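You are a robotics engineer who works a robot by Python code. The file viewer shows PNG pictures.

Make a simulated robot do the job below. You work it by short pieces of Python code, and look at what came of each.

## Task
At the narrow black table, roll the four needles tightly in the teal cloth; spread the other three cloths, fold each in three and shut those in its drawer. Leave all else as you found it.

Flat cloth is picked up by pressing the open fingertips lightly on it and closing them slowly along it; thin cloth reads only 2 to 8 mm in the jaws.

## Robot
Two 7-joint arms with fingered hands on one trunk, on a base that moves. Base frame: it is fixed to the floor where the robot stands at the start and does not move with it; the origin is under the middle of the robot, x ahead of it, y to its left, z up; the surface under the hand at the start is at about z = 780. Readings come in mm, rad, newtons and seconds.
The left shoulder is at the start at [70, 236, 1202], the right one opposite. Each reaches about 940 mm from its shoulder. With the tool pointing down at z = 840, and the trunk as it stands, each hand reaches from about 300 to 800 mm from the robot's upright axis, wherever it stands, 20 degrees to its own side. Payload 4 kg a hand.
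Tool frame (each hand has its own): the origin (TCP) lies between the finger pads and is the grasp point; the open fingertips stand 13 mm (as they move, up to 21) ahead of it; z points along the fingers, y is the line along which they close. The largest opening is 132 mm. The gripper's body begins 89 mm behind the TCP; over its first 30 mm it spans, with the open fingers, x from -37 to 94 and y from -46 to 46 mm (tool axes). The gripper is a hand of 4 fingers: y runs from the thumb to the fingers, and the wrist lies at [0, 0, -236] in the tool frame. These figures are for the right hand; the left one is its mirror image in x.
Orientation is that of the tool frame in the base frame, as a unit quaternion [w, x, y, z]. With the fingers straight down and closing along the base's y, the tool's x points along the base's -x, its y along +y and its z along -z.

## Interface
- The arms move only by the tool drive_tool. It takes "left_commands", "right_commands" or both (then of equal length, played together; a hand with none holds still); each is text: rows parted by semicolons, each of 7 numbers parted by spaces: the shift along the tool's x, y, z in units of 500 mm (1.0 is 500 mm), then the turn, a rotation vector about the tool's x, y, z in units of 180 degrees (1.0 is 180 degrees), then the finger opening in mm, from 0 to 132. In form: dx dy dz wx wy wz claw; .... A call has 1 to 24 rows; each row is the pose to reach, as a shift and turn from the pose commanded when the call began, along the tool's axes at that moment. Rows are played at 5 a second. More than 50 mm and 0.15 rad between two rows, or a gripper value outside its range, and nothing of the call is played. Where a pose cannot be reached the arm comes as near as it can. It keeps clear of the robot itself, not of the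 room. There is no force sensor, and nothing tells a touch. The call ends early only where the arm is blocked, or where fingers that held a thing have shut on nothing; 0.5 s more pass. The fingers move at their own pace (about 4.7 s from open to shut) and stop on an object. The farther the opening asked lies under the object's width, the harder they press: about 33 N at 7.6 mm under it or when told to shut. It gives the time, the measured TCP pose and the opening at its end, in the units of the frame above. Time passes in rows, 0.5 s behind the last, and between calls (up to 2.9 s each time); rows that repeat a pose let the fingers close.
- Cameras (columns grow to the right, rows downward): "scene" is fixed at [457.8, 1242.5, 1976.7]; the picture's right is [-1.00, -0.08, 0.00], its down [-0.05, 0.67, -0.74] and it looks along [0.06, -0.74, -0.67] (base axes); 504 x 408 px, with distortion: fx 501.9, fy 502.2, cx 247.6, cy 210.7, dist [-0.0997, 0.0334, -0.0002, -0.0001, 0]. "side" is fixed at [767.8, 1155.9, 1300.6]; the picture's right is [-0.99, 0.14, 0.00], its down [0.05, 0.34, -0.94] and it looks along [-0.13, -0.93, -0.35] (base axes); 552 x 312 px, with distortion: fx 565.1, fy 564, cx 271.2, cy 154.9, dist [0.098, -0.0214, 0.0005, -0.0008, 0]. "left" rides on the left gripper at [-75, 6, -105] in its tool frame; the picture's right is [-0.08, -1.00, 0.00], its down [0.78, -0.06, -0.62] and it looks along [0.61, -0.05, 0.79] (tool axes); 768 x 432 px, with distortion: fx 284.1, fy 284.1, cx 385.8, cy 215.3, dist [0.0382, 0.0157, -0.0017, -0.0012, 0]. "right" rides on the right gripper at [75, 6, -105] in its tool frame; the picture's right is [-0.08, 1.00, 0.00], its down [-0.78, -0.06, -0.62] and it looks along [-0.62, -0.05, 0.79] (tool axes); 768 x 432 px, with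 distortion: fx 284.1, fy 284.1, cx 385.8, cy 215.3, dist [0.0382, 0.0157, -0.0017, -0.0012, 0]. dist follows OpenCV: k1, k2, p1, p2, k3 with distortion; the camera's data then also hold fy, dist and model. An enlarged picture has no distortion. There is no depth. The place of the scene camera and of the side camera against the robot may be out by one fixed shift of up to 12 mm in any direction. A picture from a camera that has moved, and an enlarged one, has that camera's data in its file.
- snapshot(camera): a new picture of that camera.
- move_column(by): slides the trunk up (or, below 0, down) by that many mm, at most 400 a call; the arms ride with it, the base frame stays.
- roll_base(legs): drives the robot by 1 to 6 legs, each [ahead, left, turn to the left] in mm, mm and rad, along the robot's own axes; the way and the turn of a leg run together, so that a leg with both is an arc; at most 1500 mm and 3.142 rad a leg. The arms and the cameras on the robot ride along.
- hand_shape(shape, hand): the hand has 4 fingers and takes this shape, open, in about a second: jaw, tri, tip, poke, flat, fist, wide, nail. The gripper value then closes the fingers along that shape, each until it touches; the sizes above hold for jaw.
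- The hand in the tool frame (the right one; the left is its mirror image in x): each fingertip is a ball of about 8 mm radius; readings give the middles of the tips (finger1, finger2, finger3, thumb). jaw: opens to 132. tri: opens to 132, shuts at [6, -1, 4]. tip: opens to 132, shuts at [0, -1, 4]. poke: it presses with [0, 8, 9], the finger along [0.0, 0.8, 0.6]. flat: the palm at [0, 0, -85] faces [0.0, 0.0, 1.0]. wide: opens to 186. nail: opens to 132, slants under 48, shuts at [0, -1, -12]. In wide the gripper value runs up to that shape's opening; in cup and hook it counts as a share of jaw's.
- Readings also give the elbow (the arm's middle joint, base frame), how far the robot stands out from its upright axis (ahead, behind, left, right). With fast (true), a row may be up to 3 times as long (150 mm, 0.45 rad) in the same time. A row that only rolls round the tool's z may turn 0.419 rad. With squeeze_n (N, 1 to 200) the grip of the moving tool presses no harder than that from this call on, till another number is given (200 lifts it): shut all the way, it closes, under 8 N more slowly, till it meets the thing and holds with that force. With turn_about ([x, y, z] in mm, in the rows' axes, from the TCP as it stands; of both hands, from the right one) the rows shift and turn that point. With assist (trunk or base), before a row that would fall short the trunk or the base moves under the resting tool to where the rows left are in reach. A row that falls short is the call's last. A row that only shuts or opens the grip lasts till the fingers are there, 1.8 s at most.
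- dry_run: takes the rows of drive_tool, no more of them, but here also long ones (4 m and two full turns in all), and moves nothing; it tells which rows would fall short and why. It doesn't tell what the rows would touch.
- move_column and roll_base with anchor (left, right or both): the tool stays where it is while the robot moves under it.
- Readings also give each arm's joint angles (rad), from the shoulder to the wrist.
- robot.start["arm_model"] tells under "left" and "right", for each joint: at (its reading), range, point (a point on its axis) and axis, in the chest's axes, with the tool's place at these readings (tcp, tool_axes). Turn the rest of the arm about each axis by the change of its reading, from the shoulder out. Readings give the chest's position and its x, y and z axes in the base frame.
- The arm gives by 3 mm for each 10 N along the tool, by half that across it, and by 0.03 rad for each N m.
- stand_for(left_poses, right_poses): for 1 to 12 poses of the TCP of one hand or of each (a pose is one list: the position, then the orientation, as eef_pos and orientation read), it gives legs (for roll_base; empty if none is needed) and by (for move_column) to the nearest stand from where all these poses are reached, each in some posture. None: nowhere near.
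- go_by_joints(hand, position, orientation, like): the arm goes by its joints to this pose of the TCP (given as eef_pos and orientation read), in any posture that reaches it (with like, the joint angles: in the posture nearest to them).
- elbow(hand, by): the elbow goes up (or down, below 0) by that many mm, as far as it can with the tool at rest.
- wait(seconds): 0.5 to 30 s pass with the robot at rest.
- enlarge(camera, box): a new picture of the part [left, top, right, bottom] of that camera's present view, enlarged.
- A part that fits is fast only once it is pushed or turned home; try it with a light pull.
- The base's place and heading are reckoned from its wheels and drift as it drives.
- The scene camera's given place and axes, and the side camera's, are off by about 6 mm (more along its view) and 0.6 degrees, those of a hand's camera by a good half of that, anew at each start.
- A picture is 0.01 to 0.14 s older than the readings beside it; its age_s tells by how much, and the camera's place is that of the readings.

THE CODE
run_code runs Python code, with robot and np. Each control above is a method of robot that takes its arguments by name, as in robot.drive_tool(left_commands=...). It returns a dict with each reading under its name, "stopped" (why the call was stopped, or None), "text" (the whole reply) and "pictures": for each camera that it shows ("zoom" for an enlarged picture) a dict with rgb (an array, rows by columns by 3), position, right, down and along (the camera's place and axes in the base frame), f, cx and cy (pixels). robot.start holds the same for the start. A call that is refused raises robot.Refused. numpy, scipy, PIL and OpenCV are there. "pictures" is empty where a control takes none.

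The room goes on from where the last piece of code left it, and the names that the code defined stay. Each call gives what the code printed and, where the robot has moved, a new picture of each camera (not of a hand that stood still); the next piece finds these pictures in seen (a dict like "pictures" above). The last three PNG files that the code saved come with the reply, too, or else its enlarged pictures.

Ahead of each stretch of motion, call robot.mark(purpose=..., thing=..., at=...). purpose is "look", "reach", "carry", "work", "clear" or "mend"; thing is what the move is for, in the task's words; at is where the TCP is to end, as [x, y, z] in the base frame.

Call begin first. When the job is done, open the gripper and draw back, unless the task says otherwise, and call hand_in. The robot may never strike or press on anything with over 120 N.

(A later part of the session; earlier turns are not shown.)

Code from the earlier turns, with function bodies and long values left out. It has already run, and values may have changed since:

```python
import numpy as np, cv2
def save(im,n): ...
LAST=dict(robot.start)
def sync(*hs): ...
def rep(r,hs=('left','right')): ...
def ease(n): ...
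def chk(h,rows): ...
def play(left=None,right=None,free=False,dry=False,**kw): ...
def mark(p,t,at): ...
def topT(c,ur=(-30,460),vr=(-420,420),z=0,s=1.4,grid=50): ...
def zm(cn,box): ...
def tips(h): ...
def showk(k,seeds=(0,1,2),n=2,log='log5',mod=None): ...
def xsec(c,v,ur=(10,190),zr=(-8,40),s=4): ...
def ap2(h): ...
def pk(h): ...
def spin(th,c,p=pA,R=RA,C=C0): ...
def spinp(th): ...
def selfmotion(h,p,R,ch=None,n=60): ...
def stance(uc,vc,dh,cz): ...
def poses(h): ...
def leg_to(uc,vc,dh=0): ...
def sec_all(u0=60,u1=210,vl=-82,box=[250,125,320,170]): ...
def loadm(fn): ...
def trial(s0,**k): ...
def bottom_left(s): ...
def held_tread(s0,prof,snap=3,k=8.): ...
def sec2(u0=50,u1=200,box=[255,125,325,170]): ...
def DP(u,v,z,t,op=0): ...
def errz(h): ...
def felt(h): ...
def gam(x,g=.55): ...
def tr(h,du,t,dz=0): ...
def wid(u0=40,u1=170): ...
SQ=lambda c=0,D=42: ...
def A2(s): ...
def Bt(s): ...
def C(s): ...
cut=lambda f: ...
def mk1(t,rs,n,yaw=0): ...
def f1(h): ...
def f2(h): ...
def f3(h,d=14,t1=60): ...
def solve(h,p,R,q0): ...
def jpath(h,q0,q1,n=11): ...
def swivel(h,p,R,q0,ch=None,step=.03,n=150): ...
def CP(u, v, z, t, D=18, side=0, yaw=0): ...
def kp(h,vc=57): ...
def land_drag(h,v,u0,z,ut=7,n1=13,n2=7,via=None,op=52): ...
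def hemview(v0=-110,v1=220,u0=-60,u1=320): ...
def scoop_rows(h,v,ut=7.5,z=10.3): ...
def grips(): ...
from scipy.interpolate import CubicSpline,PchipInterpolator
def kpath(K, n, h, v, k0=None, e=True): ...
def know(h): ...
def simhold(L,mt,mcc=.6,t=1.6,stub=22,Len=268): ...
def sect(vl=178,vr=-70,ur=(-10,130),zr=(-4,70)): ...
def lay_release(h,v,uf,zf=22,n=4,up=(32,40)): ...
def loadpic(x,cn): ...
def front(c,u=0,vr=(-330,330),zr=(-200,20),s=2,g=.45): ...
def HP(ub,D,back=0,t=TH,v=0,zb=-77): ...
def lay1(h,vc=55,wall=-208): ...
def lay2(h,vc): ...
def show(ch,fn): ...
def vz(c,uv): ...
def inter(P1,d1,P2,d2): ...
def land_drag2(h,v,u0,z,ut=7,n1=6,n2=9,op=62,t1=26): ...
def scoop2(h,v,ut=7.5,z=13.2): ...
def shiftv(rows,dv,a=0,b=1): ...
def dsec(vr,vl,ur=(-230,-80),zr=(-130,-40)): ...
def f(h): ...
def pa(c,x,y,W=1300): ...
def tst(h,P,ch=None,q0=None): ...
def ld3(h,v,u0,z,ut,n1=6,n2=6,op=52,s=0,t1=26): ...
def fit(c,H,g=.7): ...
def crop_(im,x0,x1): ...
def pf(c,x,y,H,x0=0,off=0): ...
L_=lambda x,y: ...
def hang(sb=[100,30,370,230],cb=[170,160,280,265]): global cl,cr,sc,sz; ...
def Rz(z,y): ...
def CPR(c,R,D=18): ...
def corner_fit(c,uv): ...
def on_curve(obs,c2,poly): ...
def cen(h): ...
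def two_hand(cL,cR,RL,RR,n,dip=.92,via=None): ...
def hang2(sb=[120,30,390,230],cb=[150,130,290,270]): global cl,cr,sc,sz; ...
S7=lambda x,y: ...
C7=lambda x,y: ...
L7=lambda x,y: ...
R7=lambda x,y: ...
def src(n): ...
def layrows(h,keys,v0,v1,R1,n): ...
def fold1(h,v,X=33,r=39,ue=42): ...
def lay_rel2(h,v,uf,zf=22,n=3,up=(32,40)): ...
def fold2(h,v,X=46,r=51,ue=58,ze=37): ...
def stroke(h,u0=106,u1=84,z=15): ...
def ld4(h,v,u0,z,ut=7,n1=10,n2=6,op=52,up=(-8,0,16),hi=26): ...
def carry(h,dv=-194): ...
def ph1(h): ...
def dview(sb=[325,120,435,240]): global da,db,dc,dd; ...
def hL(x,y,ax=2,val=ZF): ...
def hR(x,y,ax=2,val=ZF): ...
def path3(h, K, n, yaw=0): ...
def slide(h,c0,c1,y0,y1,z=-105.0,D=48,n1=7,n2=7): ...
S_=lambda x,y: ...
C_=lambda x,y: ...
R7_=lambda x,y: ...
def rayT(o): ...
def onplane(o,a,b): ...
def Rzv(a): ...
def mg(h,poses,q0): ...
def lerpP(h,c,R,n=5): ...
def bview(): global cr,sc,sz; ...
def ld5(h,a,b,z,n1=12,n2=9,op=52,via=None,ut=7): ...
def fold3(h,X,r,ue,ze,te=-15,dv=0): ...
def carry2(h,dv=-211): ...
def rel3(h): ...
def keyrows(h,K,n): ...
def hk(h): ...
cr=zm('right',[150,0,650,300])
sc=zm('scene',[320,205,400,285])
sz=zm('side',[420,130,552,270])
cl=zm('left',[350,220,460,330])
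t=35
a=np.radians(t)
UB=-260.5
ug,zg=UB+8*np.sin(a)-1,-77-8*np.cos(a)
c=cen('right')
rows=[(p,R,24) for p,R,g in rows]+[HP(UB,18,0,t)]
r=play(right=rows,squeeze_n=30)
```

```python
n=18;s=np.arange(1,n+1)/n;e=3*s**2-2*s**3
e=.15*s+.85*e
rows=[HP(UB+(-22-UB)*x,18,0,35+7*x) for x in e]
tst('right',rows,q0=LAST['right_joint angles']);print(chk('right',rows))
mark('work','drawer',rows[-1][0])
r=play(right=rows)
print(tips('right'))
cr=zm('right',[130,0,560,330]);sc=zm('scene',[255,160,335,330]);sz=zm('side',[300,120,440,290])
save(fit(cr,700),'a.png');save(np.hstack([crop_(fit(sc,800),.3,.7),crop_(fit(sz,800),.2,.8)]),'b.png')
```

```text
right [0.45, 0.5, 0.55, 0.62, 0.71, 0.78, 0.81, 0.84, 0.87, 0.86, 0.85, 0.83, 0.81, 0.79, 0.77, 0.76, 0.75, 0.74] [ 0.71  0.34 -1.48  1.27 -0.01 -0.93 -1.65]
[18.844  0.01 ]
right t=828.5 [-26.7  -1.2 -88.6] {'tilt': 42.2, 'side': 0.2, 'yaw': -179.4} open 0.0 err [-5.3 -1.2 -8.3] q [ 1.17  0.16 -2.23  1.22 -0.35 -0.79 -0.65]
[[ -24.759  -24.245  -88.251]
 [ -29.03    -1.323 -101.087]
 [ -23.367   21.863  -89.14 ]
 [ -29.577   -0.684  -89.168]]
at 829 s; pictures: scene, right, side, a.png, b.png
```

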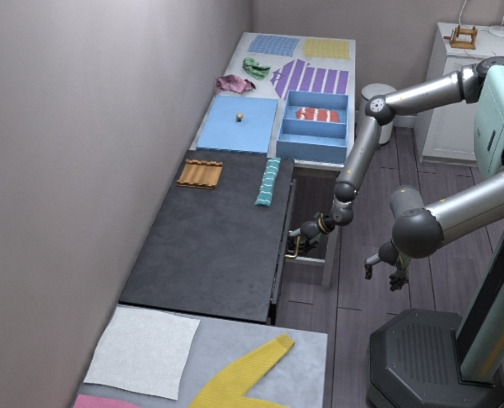

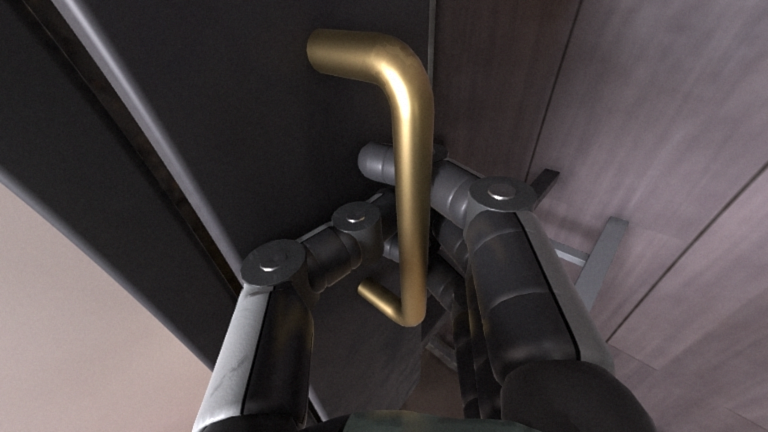

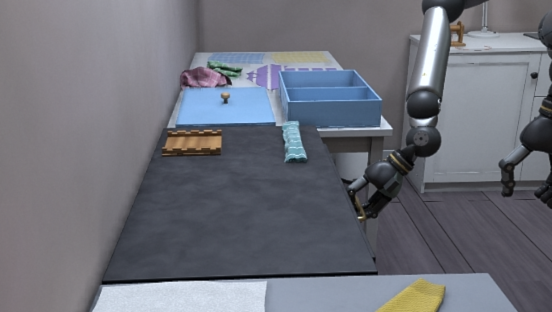

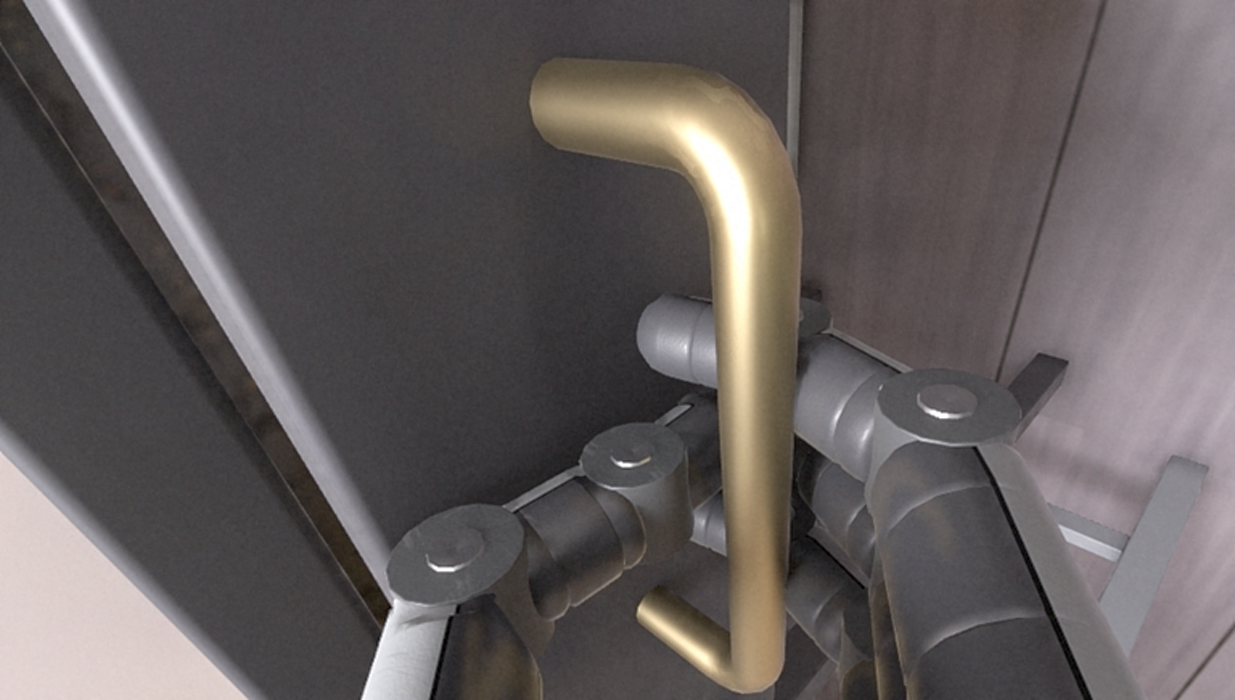

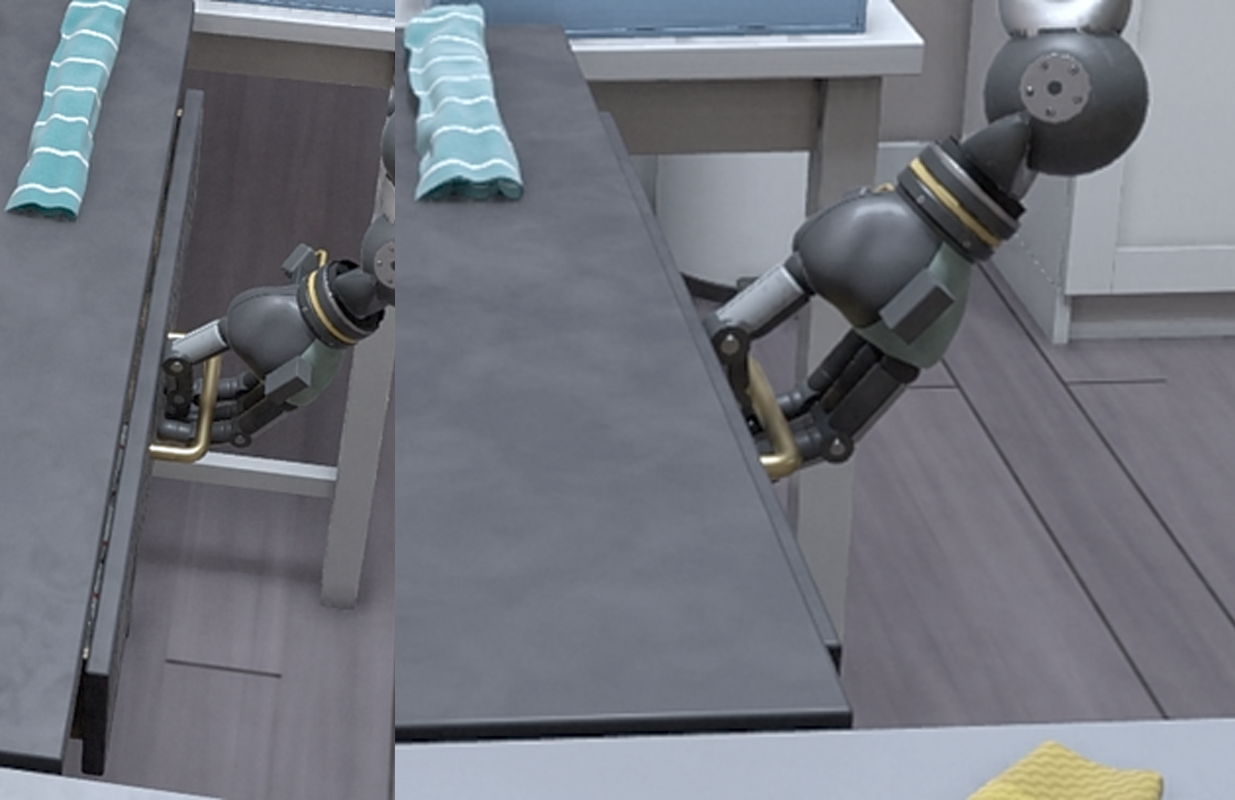

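```python
sc=zm('scene',[270,215,320,275]);sz=zm('side',[335,170,395,230])
save(np.hstack([topT(cr,(-90,20),(-90,90),-77,4,20),topT(sc,(-90,20),(-90,90),-77,4,20)]),'a.png')
save(np.hstack([xsec(sz,0,(-110,20),(-125,20),5),xsec(sc,0,(-110,20),(-125,20),5)]),'b.png')
print(LAST['right_elbow'],LAST['chest position'])
```

```text
[151.9, -205.0, 1161.1] [-201.5, 93.4, 1312.6]
at 829 s; pictures: a.png, b.png
```

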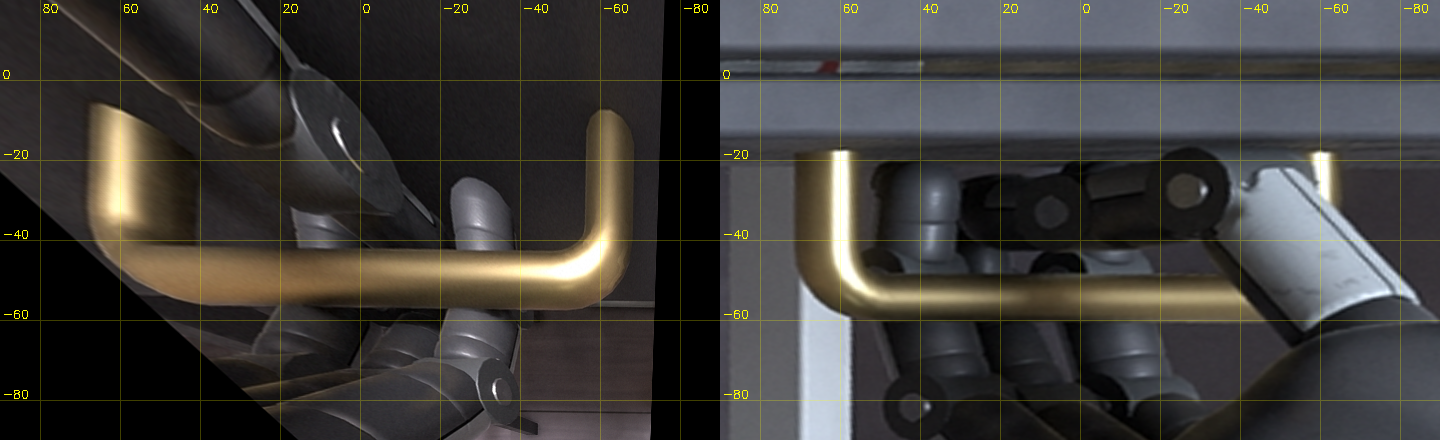

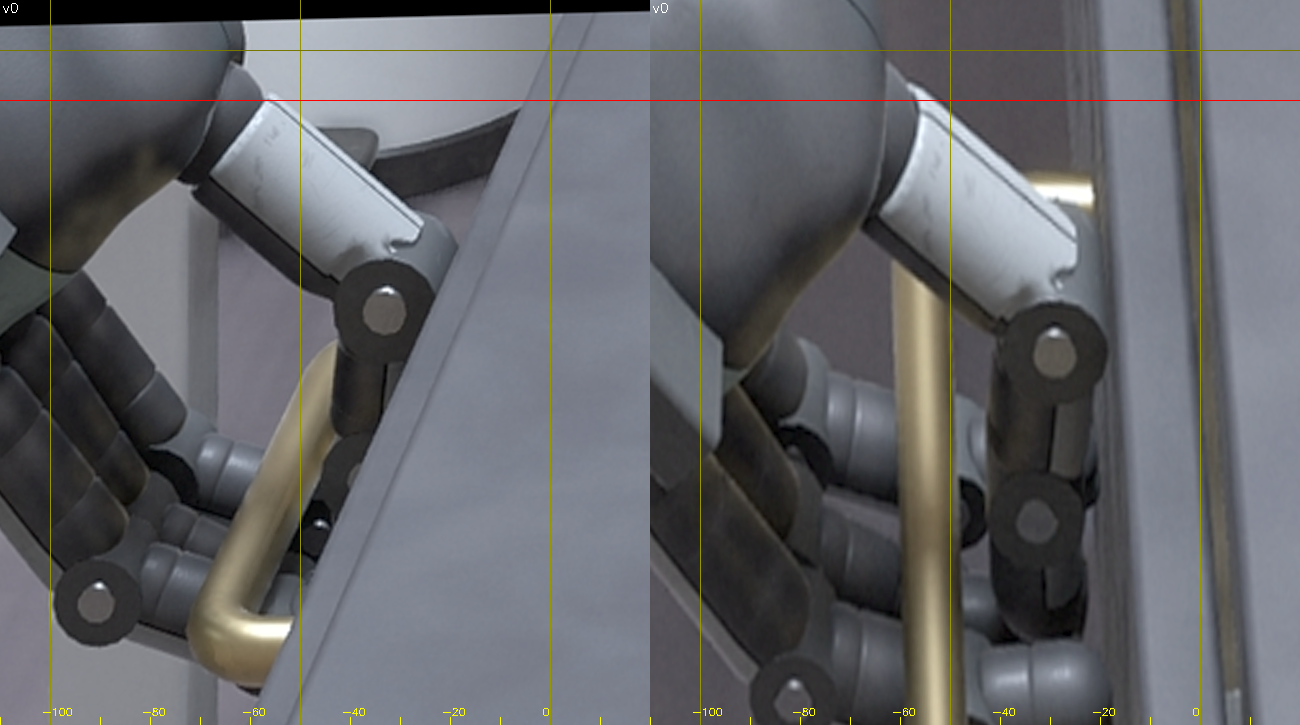

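```python
rows=[HP(-22+22*x,18,0,42+2*x) for x in ease(5)]
mark('work','drawer',rows[-1][0])
r=play(right=rows)
print(tips('right'))
cr=zm('right',[130,0,560,330]);sc=zm('scene',[270,215,320,275]);sc2=zm('scene',[255,160,335,330])
save(np.hstack([topT(cr,(-90,20),(-90,90),-77,4,20),topT(sc,(-90,20),(-90,90),-77,4,20)]),'a.png')
save(np.hstack([crop_(fit(sc2,800),.3,.7),crop_(fit(cr,800),.0,.7)]),'b.png')
```

```text
right t=829.9 [ -5.3  -0.9 -88.4] {'tilt': 43.5, 'side': -0.3, 'yaw': -179.2} open 0.0 err [-6.  -0.9 -8.2] q [ 1.15  0.15 -2.19  1.14 -0.32 -0.77 -0.72]
[[  -4.082  -24.239  -88.141]
 [  -7.282   -1.171 -100.936]
 [  -1.838   22.067  -88.989]
 [  -8.103   -0.465  -89.037]]
at 830 s; pictures: scene, right, side, a.png, b.png
```

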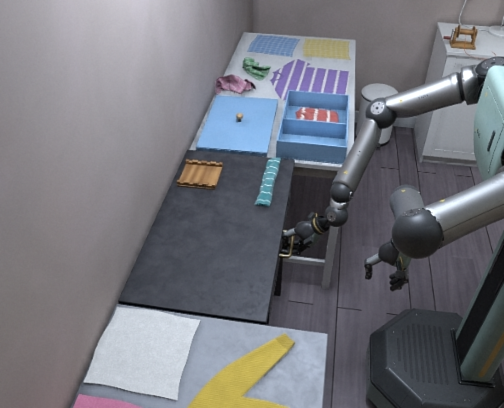

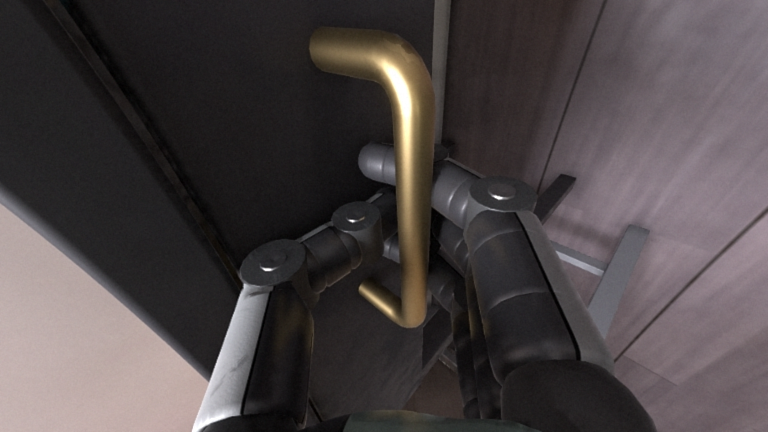

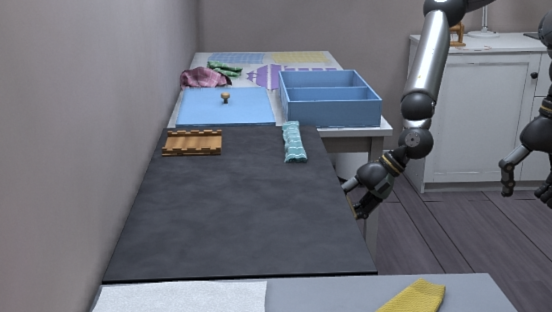

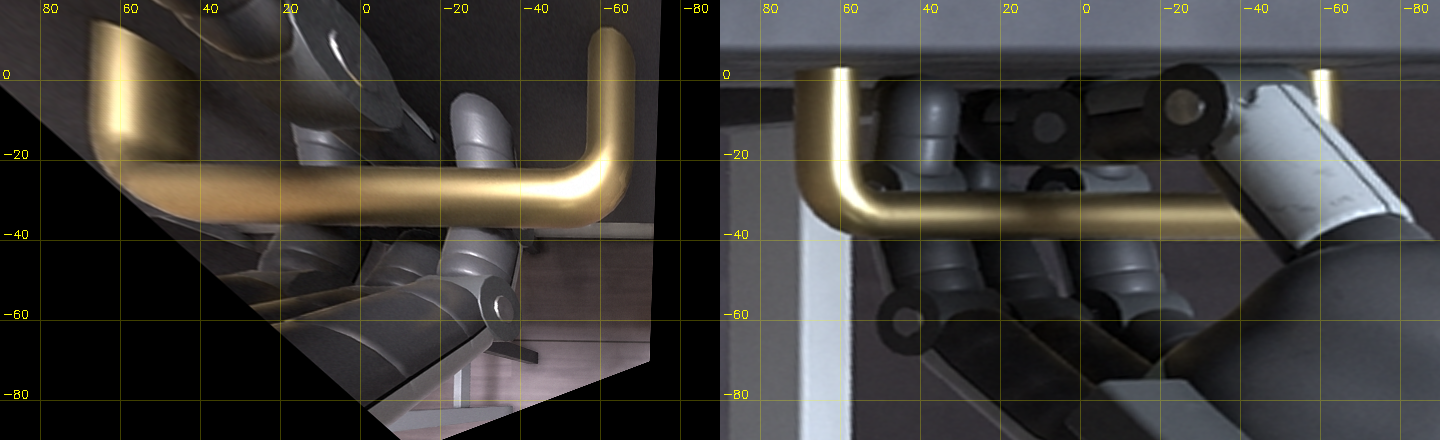

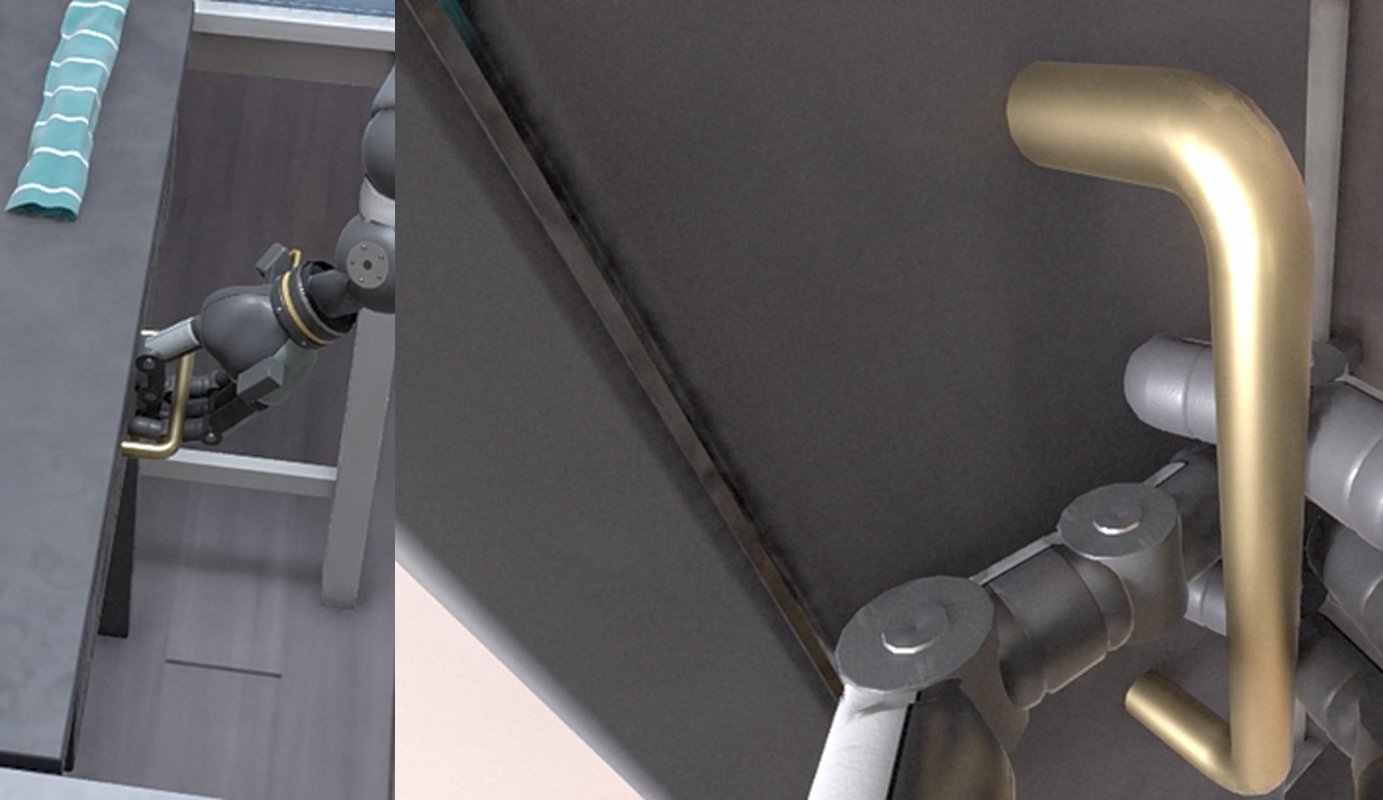

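```python
s0=robot.start['pictures']['scene']['rgb'];s1_=robot.snapshot(camera='scene')['pictures']['scene']['rgb']
z0_=robot.start['pictures']['side']['rgb'];z1_=robot.snapshot(camera='side')['pictures']['side']['rgb']
def up(im,b,k): return cv2.resize(np.ascontiguousarray(im[b[1]:b[3],b[0]:b[2]]),None,fx=k,fy=k,interpolation=cv2.INTER_CUBIC)
b=[270,222,310,268]
save(np.hstack([up(s0,b,18),up(s1_,b,18)]),'a.png')
for im in(s0,s1_):
    f=im[250:261,274:298].astype(float);g=(f[...,0]-f[...,2]);print(np.round(g).astype(int));print()
```

```text
[[-13 -14 -13 -11  -9  -5  -2  -1  -2  -2  -2  -1  -1   3  11  22  27  22  10   1  -1  -2  -3  -1]
 [-13 -14 -12 -11  -8  -4  -3  -1  -1  -1  -2   0   1   3  13  22  26  21  10   1  -1  -3  -2  -2]
 [-14 -13 -13  -9  -6  -2   0   2   3   1   0   0   1   7  16  25  27  19  10   2  -1  -1  -1  -2]
 [-13 -13 -11  -7  -2   3   6   9  10   8   5   3   4  11  20  26  26  17   6   1  -2  -2  -2  -2]
 [-13 -14 -10  -5   2  10  14  18  21  16   8   5   6  14  23  28  23  10   1  -3  -3  -4  -4  -4]
 [-13 -14 -11  -4   5  13  19  24  25  20  11   6   9  17  26  24  16   2  -7  -8  -8  -7  -8  -6]
 [-13 -12 -11  -5   3  11  16  20  21  18  13  10  12  18  21  15   4  -7 -12 -12 -14 -12 -11 -11]
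 [-13 -13 -10  -7   0   7  10  12  12  12  10  10  12  15  13   5  -5 -12 -15 -13 -15 -15 -14 -15]
 [-14 -13 -11  -7  -1   2   4   6   5   5   4   5   8   7   4  -2  -7 -11 -13 -13 -13 -13 -13 -14]
 [-12 -12 -11  -8  -3  -2   0   2   0   1   0   1   1   1   0  -3  -5  -6  -8  -7  -8 -10  -9  -9]
 [-13 -13 -10  -7  -4  -1   1   1   0  -1  -1  -1  -1  -3  -3  -4  -3  -4  -5  -6  -6  -7  -6  -7]]

[[-15 -14 -14 -13 -10  -5  -3  -3  -6  -8  -8  -8  -7  -7  -1  10  19  18   9   0  -4  -4  -4  -3]
 [-15 -15 -14 -11  -8  -6  -2  -3  -5  -6  -6  -7  -8  -5   2  13  20  16   7  -1  -4  -4  -4  -3]
 [-14 -15 -13 -11  -6  -3   0   1   0   0   1  -2  -3   0   6  17  22  17   7   0  -3  -2  -2  -2]
 [-15 -15 -14 -10  -6  -1   4   9  10   9   7   3   1   5  14  23  25  17   6   0  -2  -1  -1  -1]
 [-14 -15 -14 -10  -4   3  10  17  20  17  12   6   6   9  19  27  25  14   4  -2  -3  -2  -3  -3]
 [-15 -15 -14 -10  -3   7  14  20  23  20  15  10  10  13  21  25  18   7  -4  -7  -8  -6  -7  -7]
 [-15 -15 -13  -9   0   6  12  17  19  18  16  13  14  17  19  17   8  -4 -11 -12 -12 -12 -11 -11]
 [-14 -14 -13  -7  -1   4   7  10  12  12  11  12  13  14  13   6  -3 -10 -14 -14 -15 -15 -15 -15]
 [-15 -14 -12  -7  -2   1   4   5   6   5   6   7   8   6   2  -2  -7 -10 -11 -12 -13 -13 -14 -15]
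 [-14 -14 -11  -6  -2   0   1   2   2   0   0   0   2   2  -2  -5  -6  -6  -7  -8  -8 -10 -10 -10]
 [-15 -14 -12  -7  -3  -1   1   1  -1  -1  -2  -2  -2  -2  -3  -5  -4  -4  -4  -4  -5  -6  -7  -7]]
at 830 s; pictures: a.png
```

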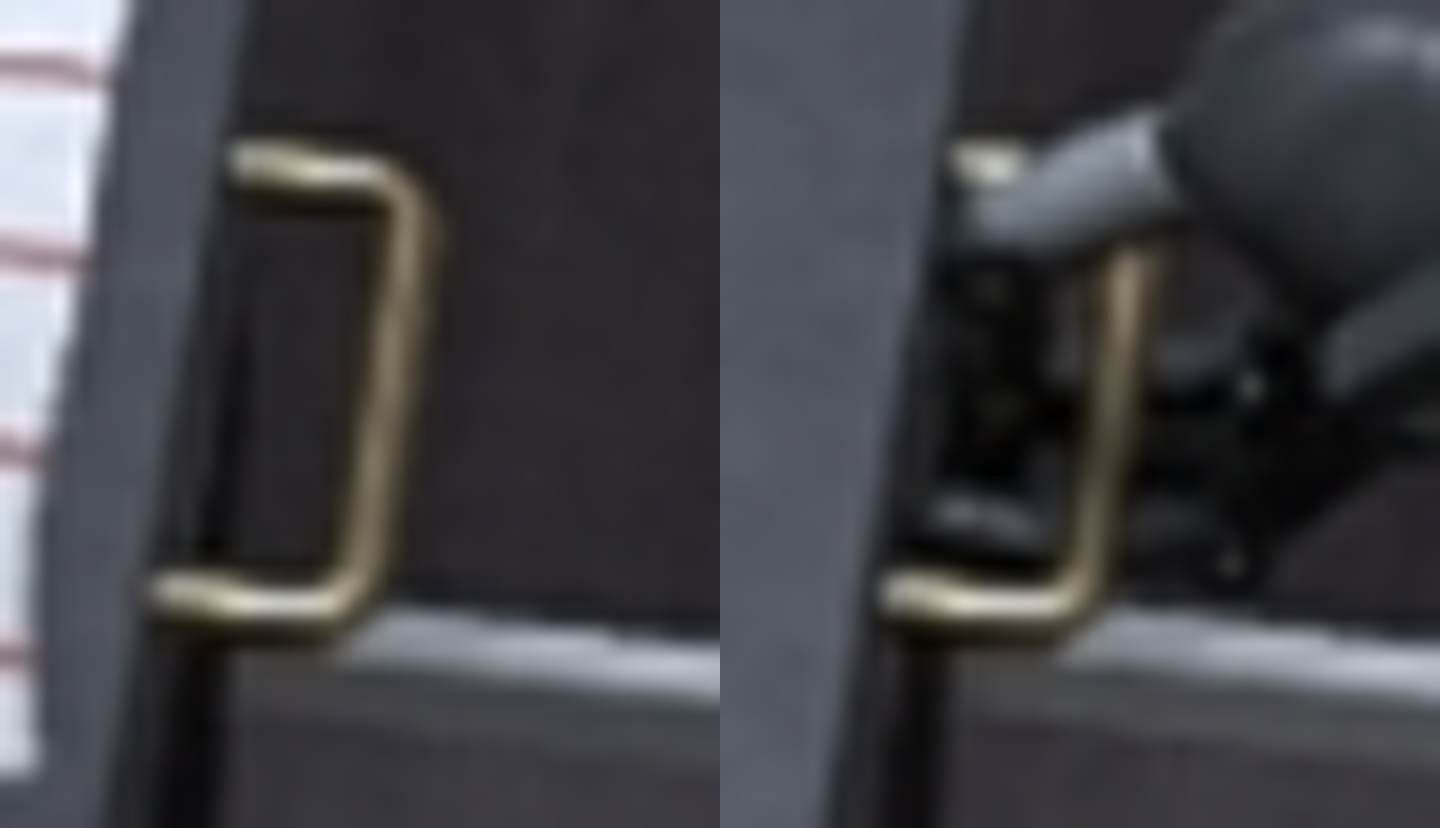

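```python
rows=[HP(2,18,0,44)]+[HP(u,42,b,t) for u,b,t in((-9,0,44),(-17,0,43.5),(-22,0,43),(-26,0,43),(-29,4,43),(-29,16,43),(-29,36,42))]
c0=rows[-1][0]+rows[-1][1]@np.array([0,-1,4.5])
K=np.array([(*c0,42,42,0,0),(-100,-15,-15,37,60,0,0),(-165,-70,25,27,80,0,0),(-225,-150,50,16,88,0,0)],float)
d=np.r_[0,np.cumsum(np.linalg.norm(np.diff(K[:,:3],axis=0),axis=1))];g=PchipInterpolator(d/d[-1],K)
rows+=[CP(k[0],k[1],k[2],k[3],88,k[5],k[6]) for k in g([.10,.22,.35,.48,.61,.73,.84,.93,.98,1.])]
tst('right',rows,q0=LAST['right_joint angles']);print(chk('right',rows),len(rows))
mark('clear','drawer',rows[-1][0])
r=play(right=rows,squeeze_n=30)
s1_=robot.snapshot(camera='scene')['pictures']['scene']['rgb']
save(np.hstack([up(s0,b_:=[270,222,310,268],18),up(s1_,b_,18)]),'a.png')
save(np.hstack([up(s0,[100,20,400,408],3),up(s1_,[100,20,400,408],3)]),'b.png')
```

```text
right [0.7, 0.72, 0.74, 0.74, 0.75, 0.76, 0.79, 0.82, 0.87, 0.81, 0.7, 0.6, 0.52, 0.45, 0.34, 0.24, 0.2, 0.19] [-0.19 -0.21  0.17  2.2  -0.7  -1.73 -2.7 ]
[35.268  0.067] 18
right t=834.0 [-224.1 -150.7   52.9] {'tilt': 16.0, 'side': -0.1, 'yaw': 179.9} open 70.2 err [ 3.1 -0.7 -1.2] q [ 1.32  0.85 -1.84  2.14 -1.16 -0.65 -0.37]
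at 834 s; pictures: scene, right, side, a.png, b.png
```

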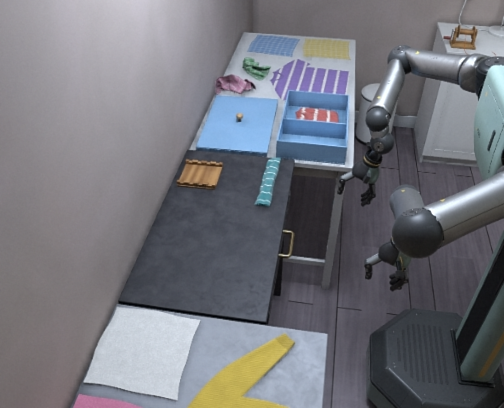

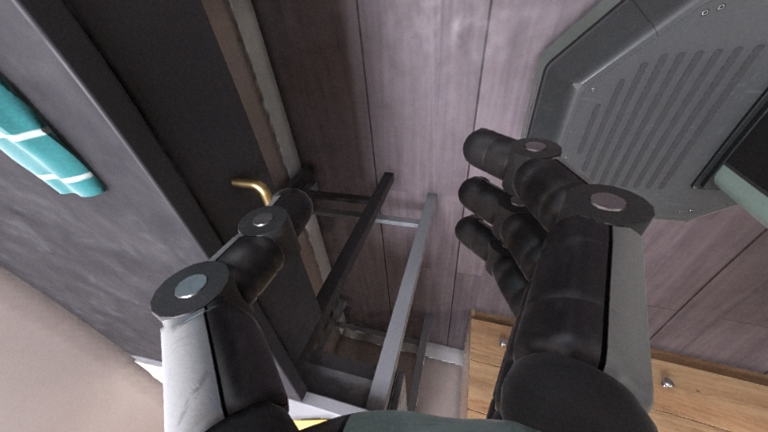

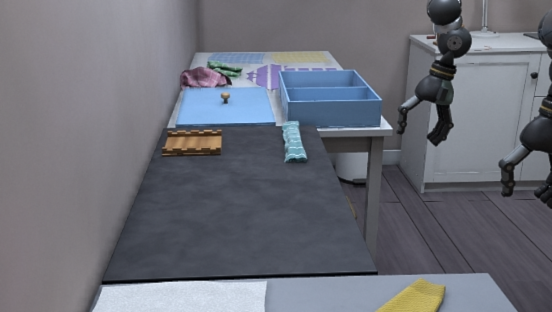

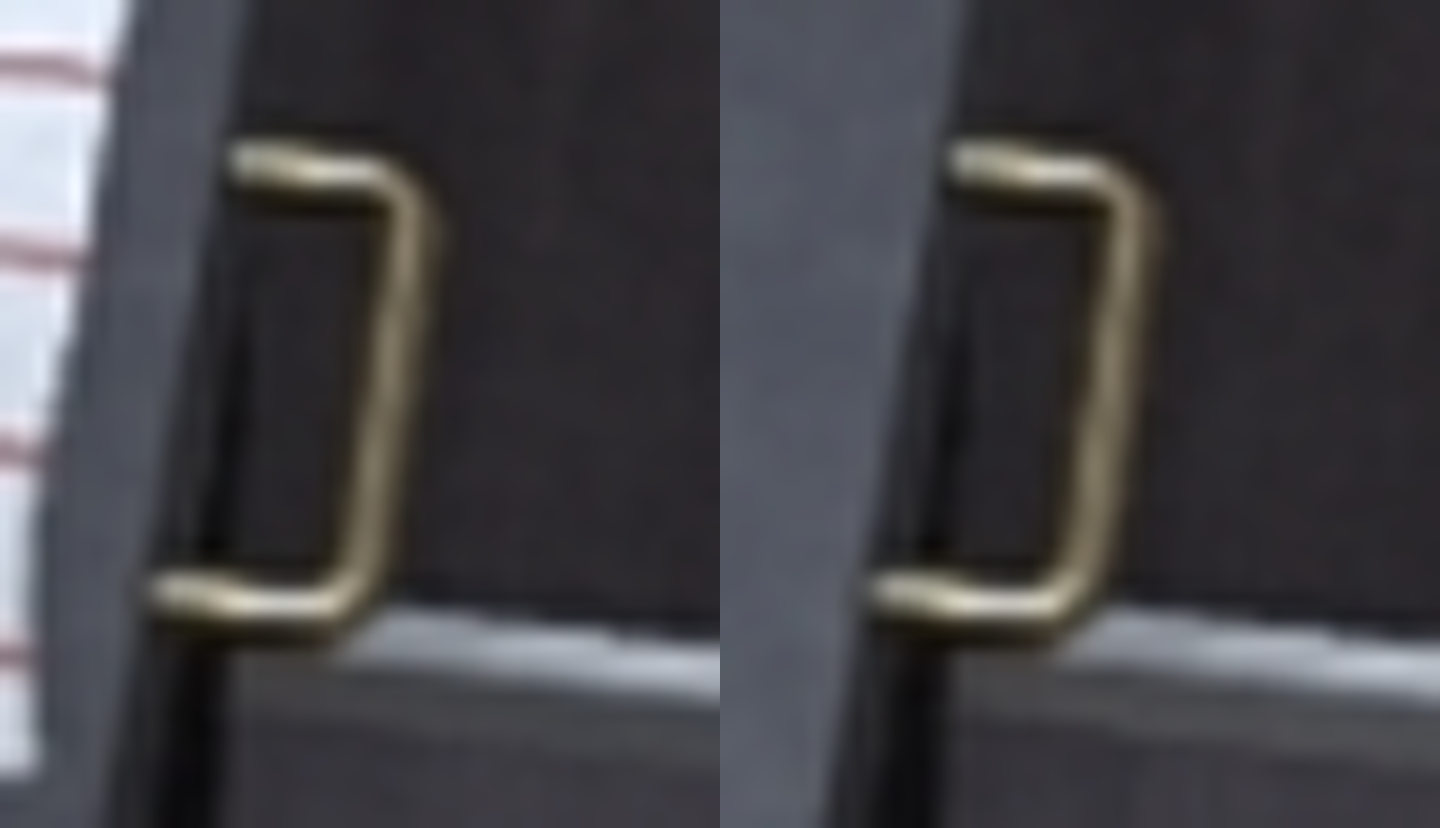

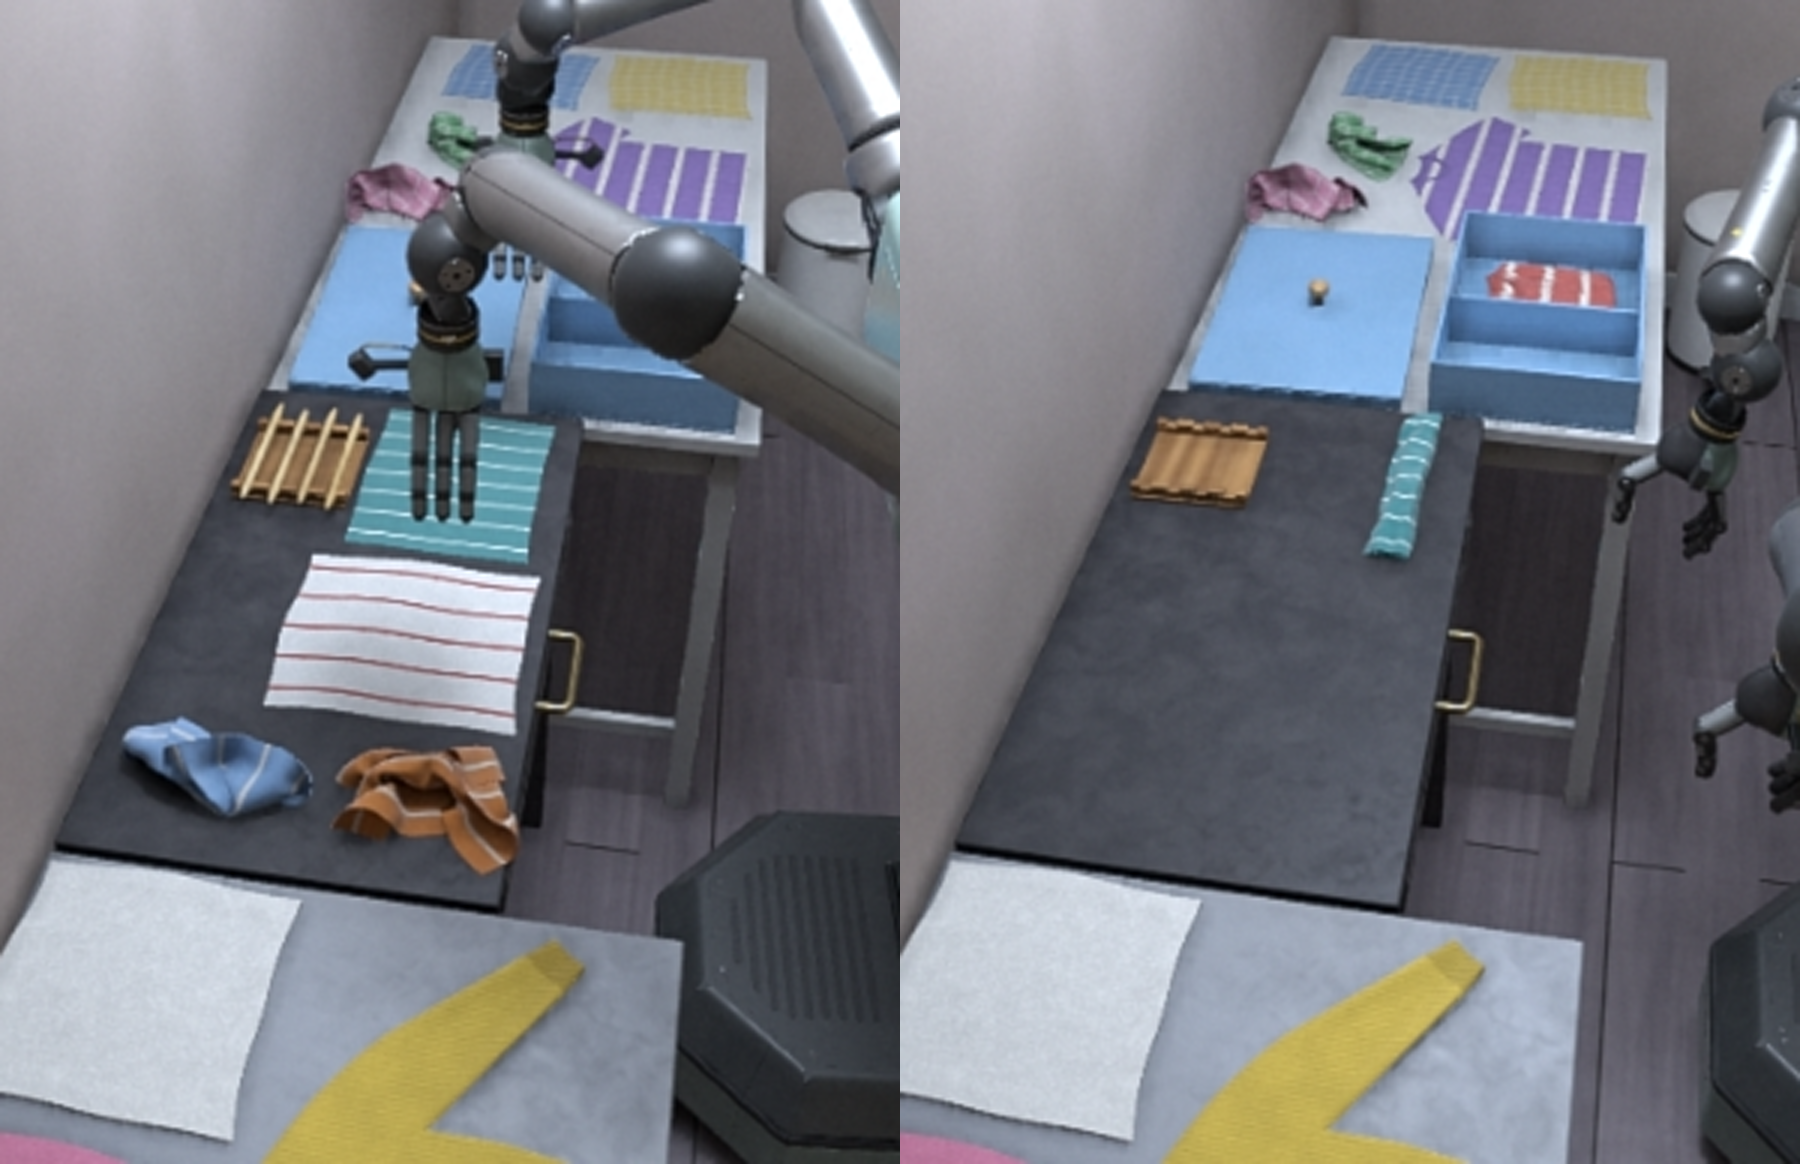

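```python
t2=zm('side',[268,112,322,172]);t3=zm('scene',[245,150,290,212])
save(np.hstack([fit(t2,620),fit(t3,620)]),'b.png')
print(LAST['left_opening'],LAST['right_opening'])
```

```text
55.1 70.2
at 834 s; pictures: b.png
```

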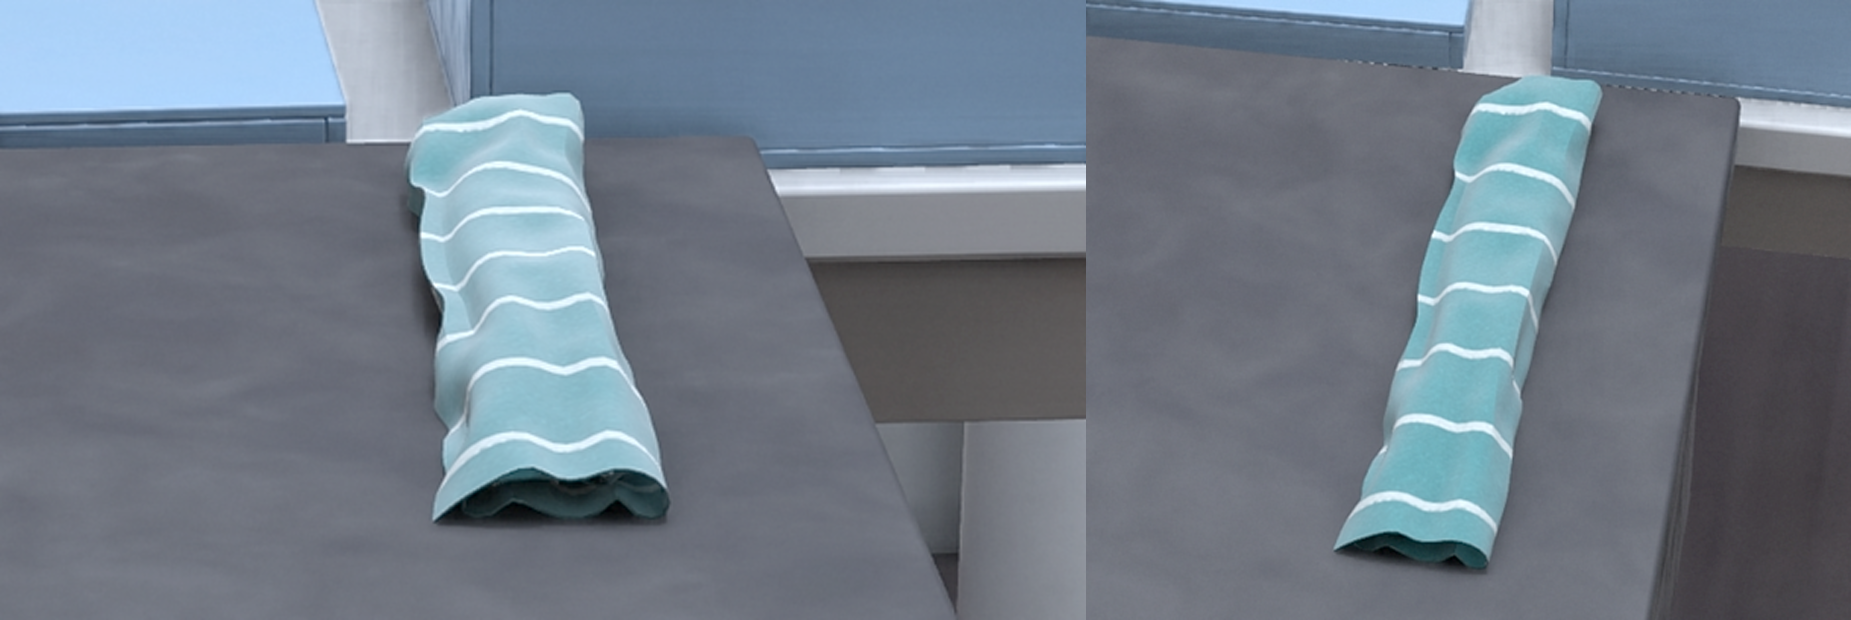

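Request:
hand_in()

```text
Handed in.
```

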